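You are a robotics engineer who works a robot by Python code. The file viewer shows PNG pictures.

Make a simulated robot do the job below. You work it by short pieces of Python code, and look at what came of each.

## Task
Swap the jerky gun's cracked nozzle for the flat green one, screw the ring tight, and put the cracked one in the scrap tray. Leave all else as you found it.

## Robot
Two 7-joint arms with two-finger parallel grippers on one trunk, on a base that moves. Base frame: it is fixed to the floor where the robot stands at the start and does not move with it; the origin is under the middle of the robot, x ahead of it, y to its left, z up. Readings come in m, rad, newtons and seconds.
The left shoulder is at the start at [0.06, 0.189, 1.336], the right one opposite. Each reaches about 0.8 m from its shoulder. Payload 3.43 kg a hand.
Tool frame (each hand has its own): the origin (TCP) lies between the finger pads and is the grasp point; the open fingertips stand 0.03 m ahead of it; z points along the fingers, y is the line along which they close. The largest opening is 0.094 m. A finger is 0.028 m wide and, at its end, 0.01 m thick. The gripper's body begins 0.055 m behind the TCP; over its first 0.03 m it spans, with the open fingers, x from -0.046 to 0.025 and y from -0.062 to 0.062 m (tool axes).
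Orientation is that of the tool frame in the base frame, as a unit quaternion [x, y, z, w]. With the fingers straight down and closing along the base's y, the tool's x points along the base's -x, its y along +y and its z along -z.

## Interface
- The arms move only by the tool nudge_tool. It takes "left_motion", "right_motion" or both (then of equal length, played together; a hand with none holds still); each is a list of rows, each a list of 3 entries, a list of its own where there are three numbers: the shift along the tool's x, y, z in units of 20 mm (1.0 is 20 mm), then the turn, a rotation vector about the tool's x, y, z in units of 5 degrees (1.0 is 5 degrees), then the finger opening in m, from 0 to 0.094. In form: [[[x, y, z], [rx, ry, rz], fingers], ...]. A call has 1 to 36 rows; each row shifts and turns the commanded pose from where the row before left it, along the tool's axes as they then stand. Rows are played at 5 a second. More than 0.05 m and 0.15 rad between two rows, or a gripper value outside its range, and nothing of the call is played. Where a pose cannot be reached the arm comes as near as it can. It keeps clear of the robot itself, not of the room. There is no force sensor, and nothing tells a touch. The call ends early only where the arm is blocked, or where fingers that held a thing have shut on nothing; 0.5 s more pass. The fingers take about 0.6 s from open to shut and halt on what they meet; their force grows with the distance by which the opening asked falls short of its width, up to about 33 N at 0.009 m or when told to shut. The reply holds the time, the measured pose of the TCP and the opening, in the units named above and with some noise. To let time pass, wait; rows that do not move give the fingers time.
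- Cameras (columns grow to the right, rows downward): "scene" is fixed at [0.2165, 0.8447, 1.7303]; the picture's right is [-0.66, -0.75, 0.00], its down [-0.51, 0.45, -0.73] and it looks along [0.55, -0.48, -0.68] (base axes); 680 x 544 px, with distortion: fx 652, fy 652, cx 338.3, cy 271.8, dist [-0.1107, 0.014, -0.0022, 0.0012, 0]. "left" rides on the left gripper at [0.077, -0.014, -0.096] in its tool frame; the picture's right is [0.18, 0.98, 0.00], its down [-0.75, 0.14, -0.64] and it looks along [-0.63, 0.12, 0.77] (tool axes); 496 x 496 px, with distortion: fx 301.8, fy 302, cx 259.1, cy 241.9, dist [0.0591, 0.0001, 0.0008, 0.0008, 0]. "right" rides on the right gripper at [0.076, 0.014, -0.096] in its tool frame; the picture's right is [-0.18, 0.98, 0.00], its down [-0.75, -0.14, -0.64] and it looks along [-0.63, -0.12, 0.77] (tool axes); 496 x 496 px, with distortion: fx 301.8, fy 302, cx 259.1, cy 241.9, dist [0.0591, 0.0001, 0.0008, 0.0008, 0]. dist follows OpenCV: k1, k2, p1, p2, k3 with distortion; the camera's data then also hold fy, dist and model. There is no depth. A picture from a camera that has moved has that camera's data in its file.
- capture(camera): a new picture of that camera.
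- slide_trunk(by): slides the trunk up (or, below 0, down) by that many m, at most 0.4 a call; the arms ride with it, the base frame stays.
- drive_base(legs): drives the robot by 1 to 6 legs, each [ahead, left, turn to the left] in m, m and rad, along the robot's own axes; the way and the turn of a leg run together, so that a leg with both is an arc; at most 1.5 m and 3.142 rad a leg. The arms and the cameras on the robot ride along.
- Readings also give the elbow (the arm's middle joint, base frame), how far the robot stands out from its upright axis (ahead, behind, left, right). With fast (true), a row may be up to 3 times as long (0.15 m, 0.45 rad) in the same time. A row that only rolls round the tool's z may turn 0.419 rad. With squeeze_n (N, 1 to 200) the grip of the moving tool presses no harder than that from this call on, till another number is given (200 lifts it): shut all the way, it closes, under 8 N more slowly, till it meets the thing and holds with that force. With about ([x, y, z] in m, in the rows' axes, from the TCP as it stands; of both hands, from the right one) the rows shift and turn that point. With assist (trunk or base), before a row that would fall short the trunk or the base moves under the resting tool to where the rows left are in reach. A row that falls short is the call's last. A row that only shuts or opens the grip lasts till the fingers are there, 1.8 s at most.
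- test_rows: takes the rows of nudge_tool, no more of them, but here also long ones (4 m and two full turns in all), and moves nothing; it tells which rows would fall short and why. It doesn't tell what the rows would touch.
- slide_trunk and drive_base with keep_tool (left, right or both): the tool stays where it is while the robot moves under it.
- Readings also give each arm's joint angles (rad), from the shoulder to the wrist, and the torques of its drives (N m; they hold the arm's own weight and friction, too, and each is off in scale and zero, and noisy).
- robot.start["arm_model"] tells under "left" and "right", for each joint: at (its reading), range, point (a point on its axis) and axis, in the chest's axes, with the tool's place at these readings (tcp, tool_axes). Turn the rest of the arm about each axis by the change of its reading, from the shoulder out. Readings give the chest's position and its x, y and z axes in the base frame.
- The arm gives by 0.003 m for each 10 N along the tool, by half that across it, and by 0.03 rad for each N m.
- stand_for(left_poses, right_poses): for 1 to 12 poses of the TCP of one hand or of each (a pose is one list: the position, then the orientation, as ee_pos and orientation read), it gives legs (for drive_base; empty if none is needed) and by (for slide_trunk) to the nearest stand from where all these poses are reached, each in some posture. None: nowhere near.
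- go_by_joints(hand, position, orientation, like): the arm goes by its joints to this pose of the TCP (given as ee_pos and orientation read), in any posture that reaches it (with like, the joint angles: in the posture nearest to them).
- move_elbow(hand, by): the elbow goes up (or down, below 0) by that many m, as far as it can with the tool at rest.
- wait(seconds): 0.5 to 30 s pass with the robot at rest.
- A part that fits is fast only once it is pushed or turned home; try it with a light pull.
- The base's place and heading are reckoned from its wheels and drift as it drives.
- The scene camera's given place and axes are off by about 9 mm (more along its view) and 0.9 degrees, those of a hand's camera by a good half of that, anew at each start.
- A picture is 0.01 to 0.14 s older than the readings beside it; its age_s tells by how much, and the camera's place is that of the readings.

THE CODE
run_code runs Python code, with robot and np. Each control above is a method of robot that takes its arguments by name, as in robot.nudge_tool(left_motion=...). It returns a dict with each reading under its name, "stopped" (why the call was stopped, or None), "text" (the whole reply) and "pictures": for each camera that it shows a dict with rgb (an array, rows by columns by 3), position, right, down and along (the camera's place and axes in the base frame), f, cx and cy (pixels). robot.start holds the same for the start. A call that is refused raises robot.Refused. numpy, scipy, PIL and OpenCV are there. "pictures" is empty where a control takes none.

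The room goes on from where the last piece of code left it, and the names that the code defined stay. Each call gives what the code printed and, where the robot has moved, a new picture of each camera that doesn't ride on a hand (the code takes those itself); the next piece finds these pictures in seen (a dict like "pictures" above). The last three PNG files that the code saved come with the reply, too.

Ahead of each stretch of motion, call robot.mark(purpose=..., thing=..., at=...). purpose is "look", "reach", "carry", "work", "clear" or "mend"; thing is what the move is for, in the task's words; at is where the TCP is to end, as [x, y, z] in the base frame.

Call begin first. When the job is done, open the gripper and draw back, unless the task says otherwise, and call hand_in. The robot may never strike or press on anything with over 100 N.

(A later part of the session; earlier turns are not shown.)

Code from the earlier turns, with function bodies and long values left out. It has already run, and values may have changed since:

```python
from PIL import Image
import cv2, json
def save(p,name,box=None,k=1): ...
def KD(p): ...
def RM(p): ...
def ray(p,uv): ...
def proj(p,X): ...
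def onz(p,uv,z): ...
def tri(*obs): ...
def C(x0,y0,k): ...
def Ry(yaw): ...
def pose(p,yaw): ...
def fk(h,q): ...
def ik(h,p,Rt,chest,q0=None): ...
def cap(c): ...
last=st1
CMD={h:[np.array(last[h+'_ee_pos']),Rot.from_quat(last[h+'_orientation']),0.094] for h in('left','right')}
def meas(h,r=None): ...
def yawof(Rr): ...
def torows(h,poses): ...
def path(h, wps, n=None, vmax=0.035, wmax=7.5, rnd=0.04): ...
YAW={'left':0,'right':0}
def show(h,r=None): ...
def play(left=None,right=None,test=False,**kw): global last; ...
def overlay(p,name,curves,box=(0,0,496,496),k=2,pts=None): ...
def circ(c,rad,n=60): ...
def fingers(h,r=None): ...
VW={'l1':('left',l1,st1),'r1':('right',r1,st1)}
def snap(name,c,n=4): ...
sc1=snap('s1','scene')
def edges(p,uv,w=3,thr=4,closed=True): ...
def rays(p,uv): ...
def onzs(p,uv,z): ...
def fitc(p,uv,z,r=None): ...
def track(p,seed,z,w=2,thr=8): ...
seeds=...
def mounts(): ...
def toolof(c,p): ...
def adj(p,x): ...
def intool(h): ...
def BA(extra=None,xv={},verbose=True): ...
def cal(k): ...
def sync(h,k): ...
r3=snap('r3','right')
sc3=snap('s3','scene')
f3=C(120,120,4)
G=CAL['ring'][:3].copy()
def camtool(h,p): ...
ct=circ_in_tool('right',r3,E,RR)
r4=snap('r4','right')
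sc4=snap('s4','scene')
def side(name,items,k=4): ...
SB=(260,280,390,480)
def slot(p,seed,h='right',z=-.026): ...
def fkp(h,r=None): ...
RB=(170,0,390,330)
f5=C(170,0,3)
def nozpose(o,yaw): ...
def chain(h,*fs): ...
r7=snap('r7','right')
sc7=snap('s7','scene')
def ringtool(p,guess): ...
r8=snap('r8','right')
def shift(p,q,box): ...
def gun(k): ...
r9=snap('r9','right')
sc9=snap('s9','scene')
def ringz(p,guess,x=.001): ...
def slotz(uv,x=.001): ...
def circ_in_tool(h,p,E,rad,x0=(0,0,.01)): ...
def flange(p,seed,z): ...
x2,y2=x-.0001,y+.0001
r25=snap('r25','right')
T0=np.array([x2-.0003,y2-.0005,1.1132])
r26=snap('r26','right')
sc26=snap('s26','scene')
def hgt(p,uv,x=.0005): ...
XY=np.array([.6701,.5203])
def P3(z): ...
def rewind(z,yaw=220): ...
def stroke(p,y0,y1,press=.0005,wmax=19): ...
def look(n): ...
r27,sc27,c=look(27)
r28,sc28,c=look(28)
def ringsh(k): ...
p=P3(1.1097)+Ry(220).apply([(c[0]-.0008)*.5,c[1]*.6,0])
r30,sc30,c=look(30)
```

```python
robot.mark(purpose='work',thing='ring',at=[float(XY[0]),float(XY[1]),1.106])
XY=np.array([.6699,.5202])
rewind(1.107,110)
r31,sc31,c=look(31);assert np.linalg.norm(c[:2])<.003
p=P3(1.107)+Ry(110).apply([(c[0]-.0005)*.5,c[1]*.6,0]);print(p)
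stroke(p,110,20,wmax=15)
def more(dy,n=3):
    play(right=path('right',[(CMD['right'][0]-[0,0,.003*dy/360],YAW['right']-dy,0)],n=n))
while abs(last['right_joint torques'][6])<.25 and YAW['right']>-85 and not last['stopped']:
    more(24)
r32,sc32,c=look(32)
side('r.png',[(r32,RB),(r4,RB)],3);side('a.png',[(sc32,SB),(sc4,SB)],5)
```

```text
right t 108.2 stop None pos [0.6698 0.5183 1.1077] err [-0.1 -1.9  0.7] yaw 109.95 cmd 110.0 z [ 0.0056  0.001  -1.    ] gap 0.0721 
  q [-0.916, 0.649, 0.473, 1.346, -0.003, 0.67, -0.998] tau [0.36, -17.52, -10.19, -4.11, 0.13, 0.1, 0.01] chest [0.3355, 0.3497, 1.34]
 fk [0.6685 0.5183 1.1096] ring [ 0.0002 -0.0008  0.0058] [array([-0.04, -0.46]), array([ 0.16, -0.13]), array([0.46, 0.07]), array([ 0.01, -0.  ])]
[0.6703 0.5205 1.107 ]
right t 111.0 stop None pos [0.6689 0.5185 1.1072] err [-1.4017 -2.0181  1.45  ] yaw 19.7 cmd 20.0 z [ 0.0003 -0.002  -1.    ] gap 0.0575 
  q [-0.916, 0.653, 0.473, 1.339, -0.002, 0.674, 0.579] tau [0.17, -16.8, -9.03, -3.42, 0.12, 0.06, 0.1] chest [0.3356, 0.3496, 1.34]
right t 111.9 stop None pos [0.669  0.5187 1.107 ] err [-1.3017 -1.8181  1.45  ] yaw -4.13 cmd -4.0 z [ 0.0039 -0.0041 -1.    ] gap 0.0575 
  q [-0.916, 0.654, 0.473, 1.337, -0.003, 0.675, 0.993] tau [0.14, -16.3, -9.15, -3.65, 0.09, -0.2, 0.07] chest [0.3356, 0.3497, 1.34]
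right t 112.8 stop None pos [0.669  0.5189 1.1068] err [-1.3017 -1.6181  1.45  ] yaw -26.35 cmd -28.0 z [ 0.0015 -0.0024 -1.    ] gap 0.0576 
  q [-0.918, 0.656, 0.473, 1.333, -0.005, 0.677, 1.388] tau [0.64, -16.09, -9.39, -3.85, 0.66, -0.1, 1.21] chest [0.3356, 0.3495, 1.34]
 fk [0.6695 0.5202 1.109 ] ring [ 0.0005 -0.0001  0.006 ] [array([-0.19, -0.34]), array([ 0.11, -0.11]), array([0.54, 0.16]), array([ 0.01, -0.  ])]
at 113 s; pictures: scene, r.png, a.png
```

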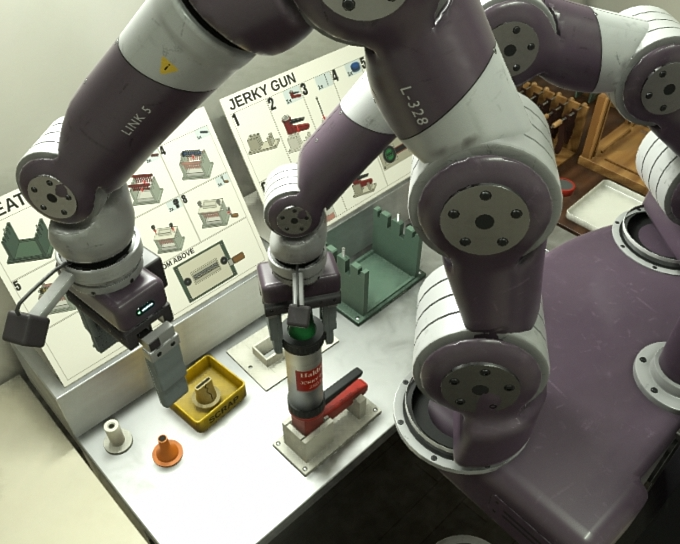

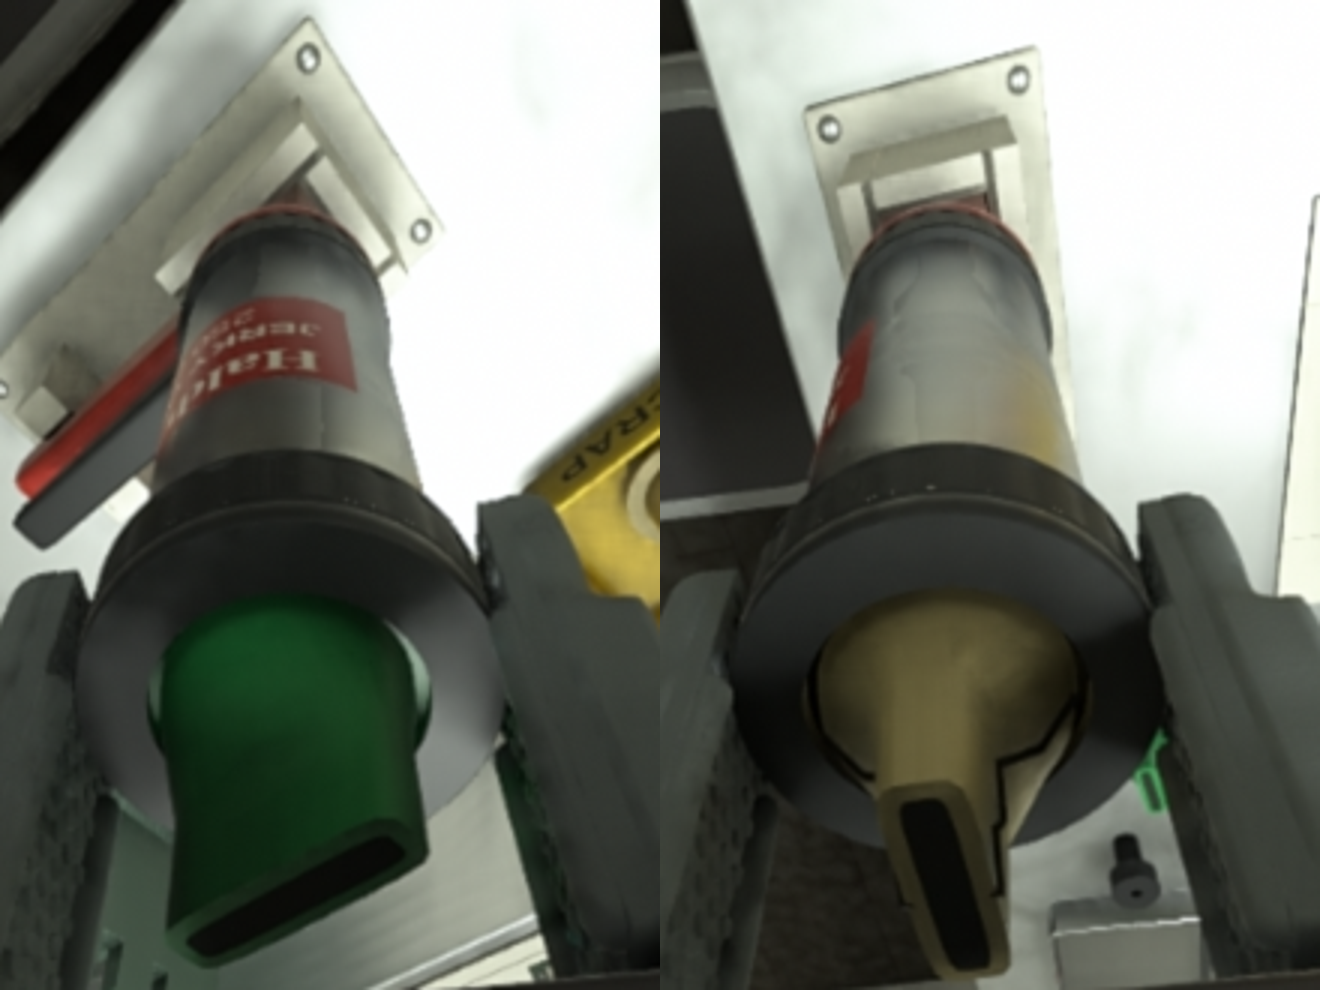

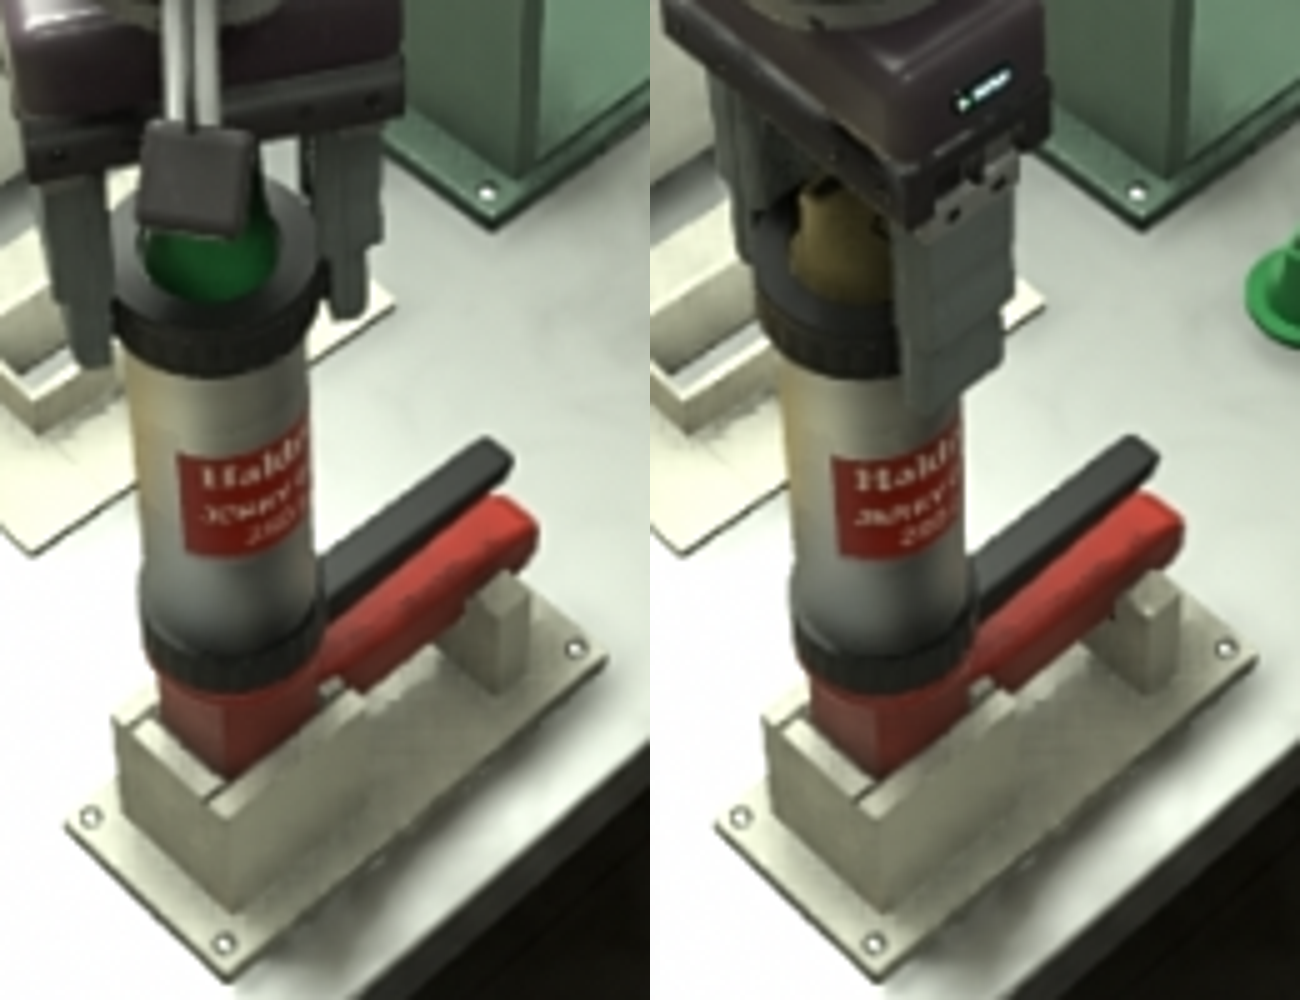

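```python
robot.mark(purpose='work',thing='ring',at=[float(v) for v in CMD['right'][0]])
more(8)
r33,sc33,c=look(33)
def unroll(p,c):
    q=camtool('right',p);t=np.radians(np.arange(-70,50,.1));zs=np.arange(0,.021,.0001)
    T,Z=np.meshgrid(t,zs);X=np.c_[c[0]+.0297*np.cos(T.ravel()),c[1]+.0297*np.sin(T.ravel()),c[2]+Z.ravel()]
    uv=proj(q,X).reshape(*T.shape,2).astype(np.float32)
    return np.clip(cv2.remap(p['rgb'].astype(np.float32),uv[...,0],uv[...,1],cv2.INTER_CUBIC)*4-50,0,255)
Image.fromarray(np.vstack([unroll(p,[.0005,0,.006]) for p in(r31,r32,r33)]).astype(np.uint8)).save('r.png')
br=lambda p:dict(p,rgb=np.clip(p['rgb']*3,0,255))
side('a.png',[(br(sc32),(275,320,335,365)),(br(sc33),(275,320,335,365))],11)
```

```text
right t 113.8 stop None pos [0.6703 0.519  1.1067] err [-0.0017 -1.5181  1.4167] yaw -35.28 cmd -36.0 z [ 0.0032 -0.0031 -1.    ] gap 0.0583 
  q [-0.918, 0.654, 0.475, 1.335, -0.007, 0.675, 1.543] tau [0.73, -17.46, -10.15, -4.21, 0.43, -0.15, 0.74] chest [0.3358, 0.3498, 1.3399]
 fk [0.6695 0.5197 1.1086] ring [0.0011 0.0001 0.005 ] [array([-0.15, -0.45]), array([ 0.13, -0.12]), array([0.53, 0.15]), array([0.01, 0.  ])]
at 114 s; pictures: scene, r.png, a.png
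```

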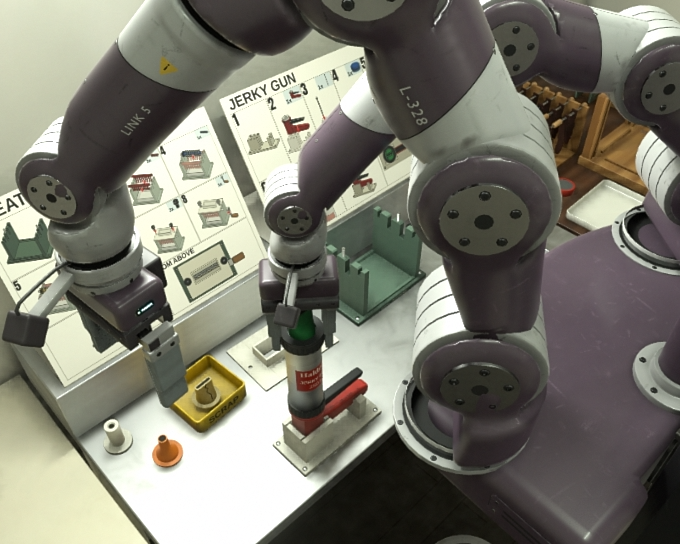

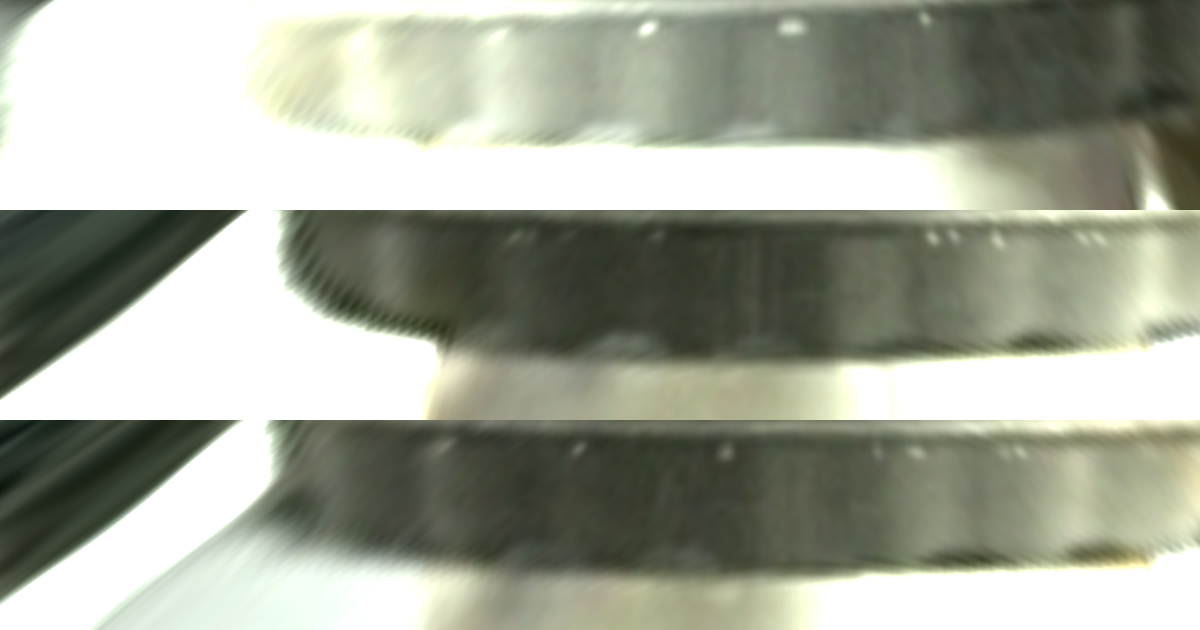

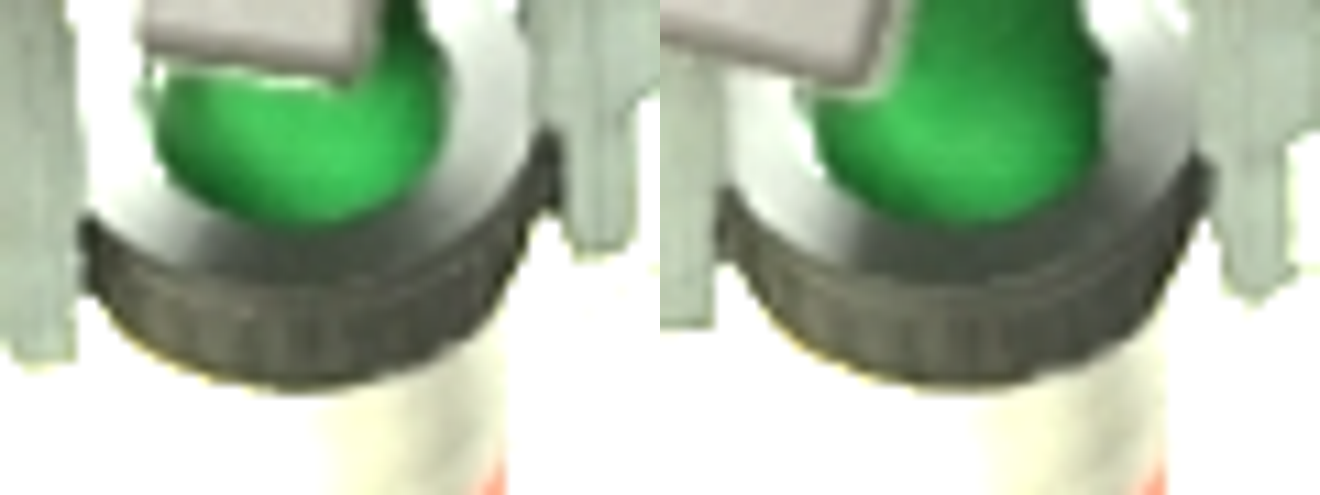

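```python
p=CMD['right'][0].copy();END=np.array([.60,.34,1.26])
robot.mark(purpose='clear',thing='ring',at=[float(v) for v in END])
play(right=chain('right',[(p,Ry(-36),.08)],lambda:path('right',[(p+[0,0,.10],-36,.094),(END,-10,.094)],vmax=.034)))
r34=snap('r34','right');l34=snap('l34','left');sc34=snap('s34','scene');print(gun('s34'))
for k in('s1','s34'):print(k,track(cal(k),seeds['s1'],G[2])[:2])
side('a.png',[(sc34,SB),(sc1,SB)],5);save(r34,'r.png',None,2);overlay(l34,'l.png',[],(170,90,400,320),5)
```

```text
right t 116.9 stop None pos [0.5973 0.3389 1.2599] err [-2.7 -1.1 -0.1] yaw -10.1 cmd -10.0 z [ 0.0002  0.002  -1.    ] gap 0.0936 
  q [-0.723, -0.134, 0.445, 2.084, 0.003, 0.744, 0.901] tau [-0.21, -7.01, -7.52, -4.5, -0.05, 0.12, 0.03] chest [0.3355, 0.3478, 1.3423]
[array([-0.13, -0.45]), array([ 0.12, -0.11]), array([0.51, 0.17]), array([-0.  ,  0.01])]
s1 (array([0.6701, 0.5198, 1.1011]), np.float64(0.029181882639170376))
s34 (array([0.6705, 0.5195, 1.1011]), np.float64(0.02921265455278453))
at 117 s; pictures: scene, a.png, r.png, l.png
```

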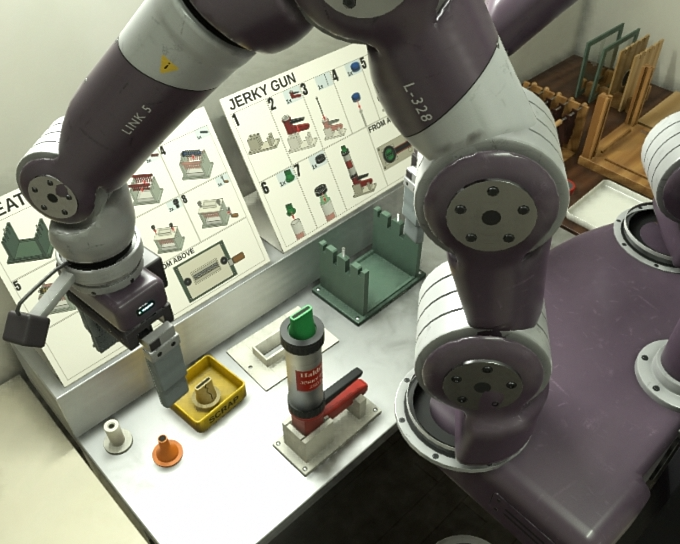

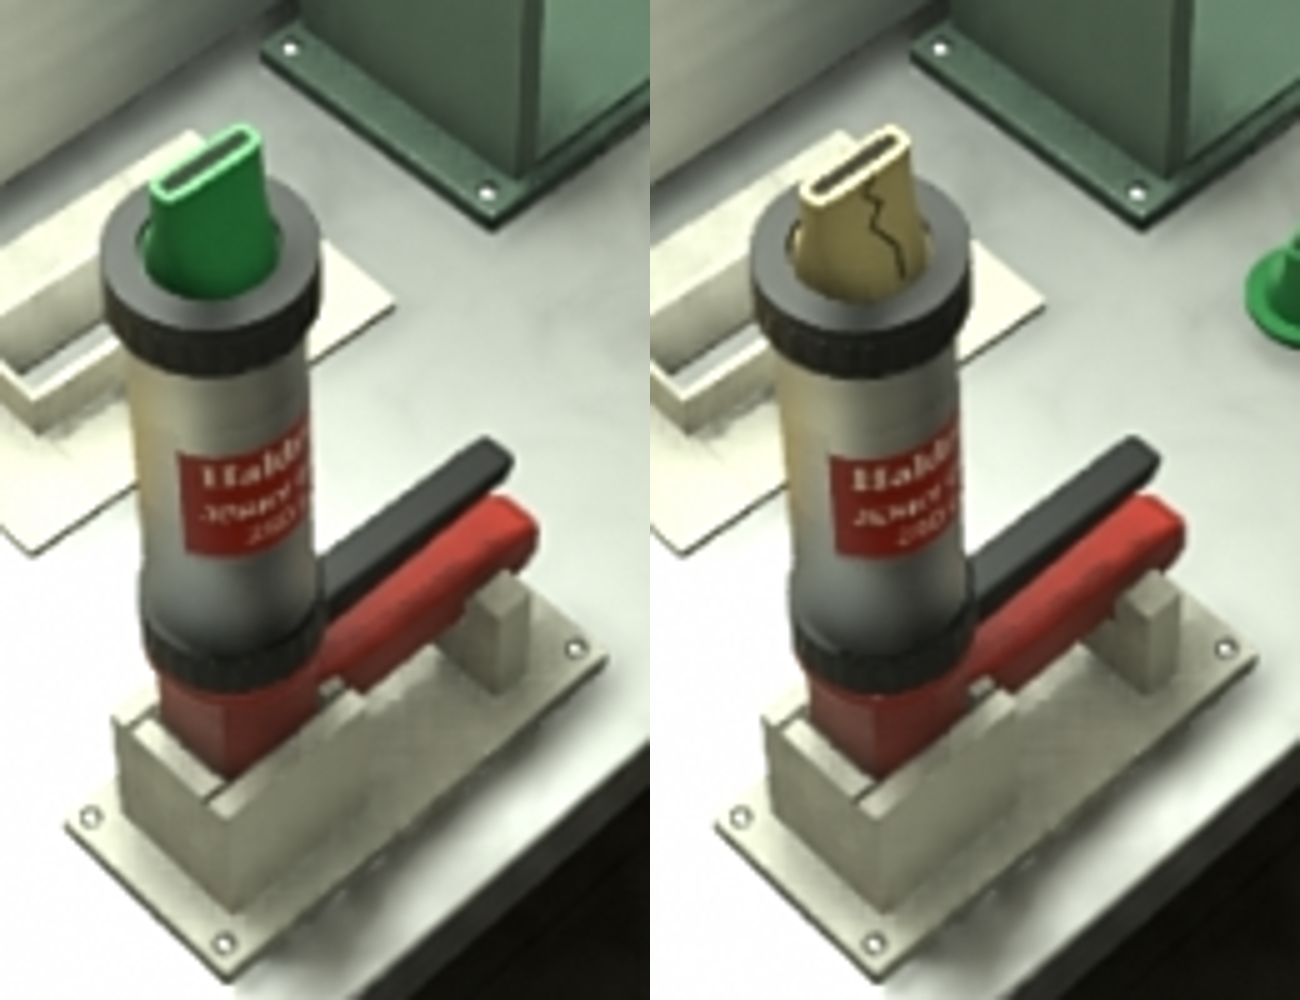

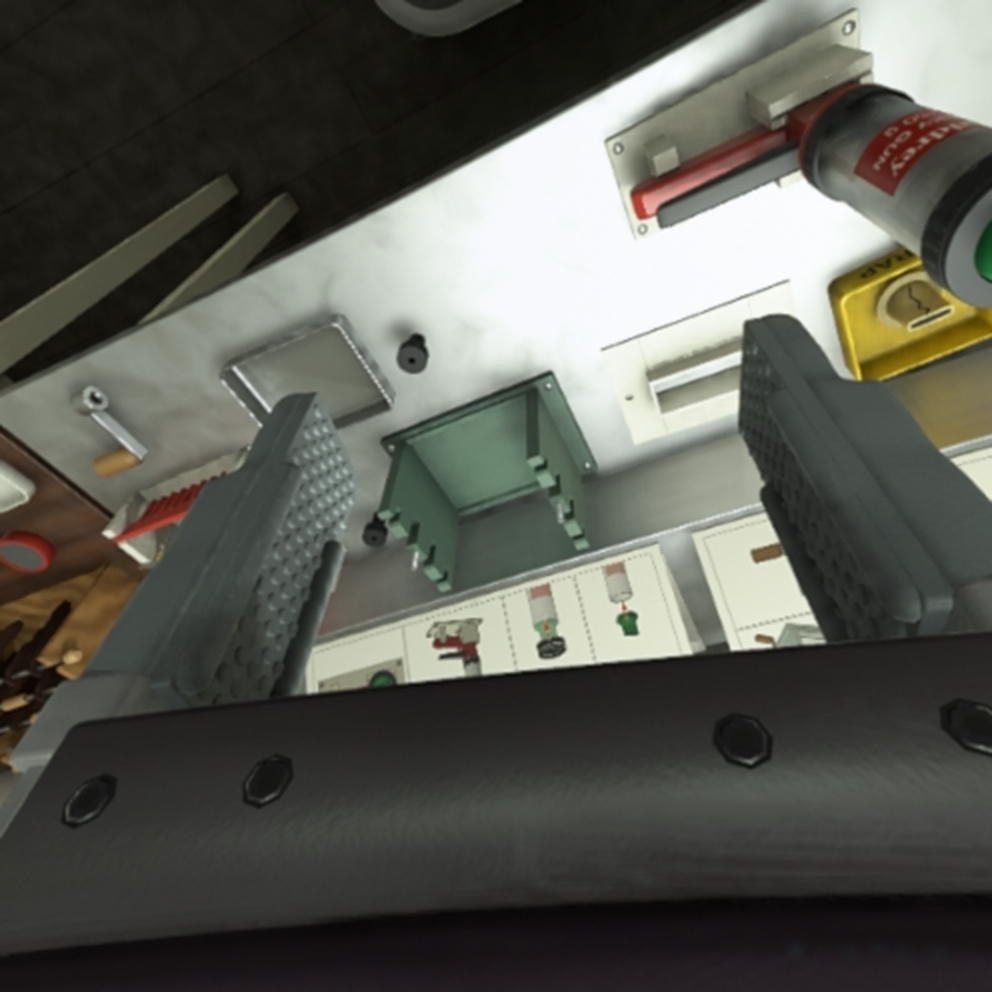

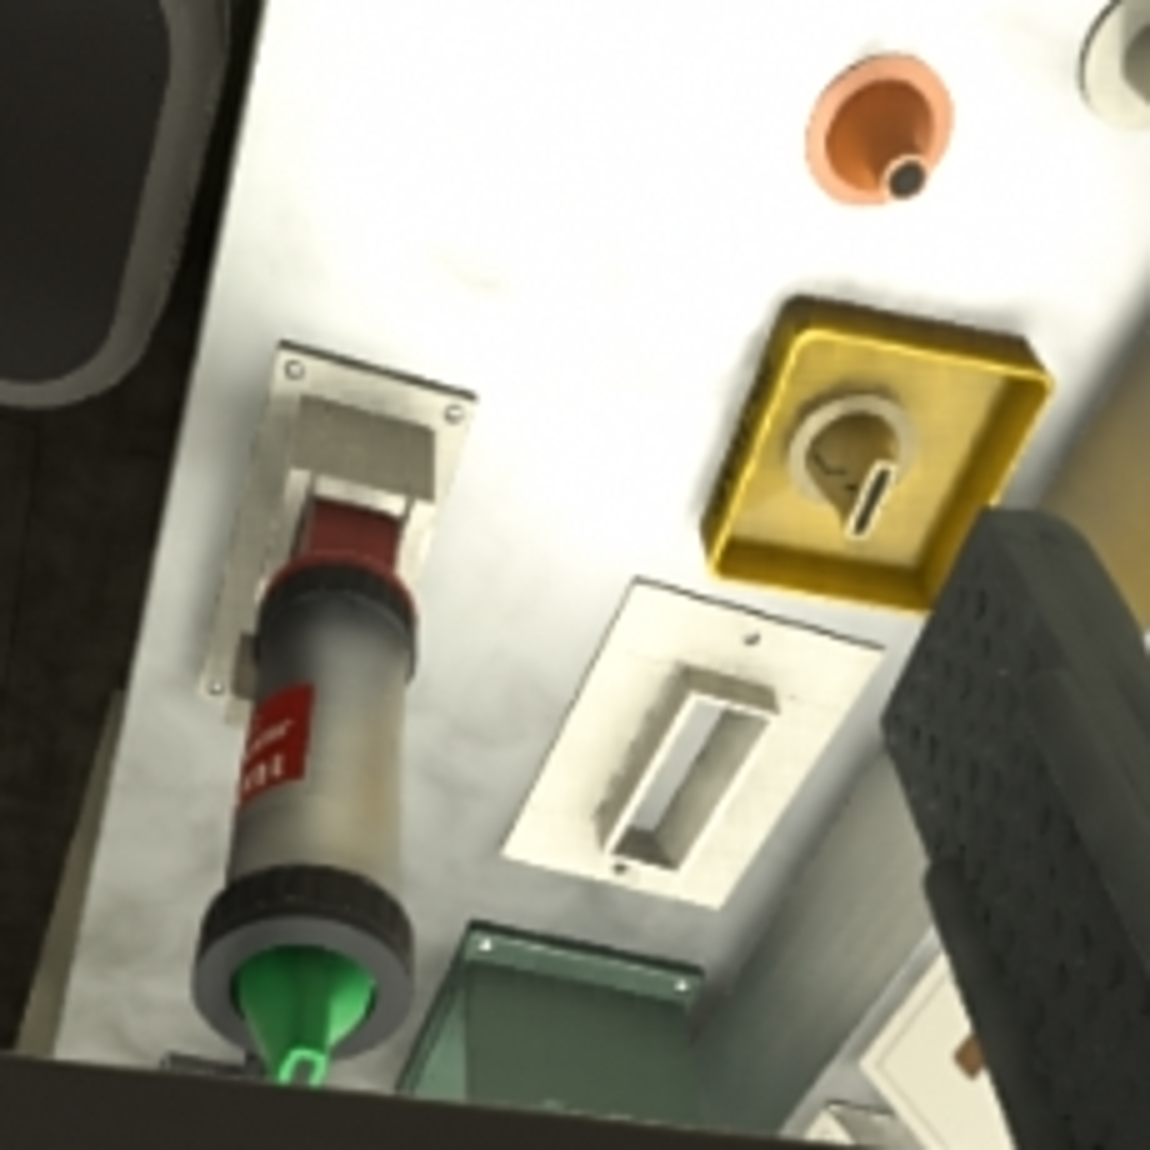

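Request:
hand_in()

```text
Handed in.
```

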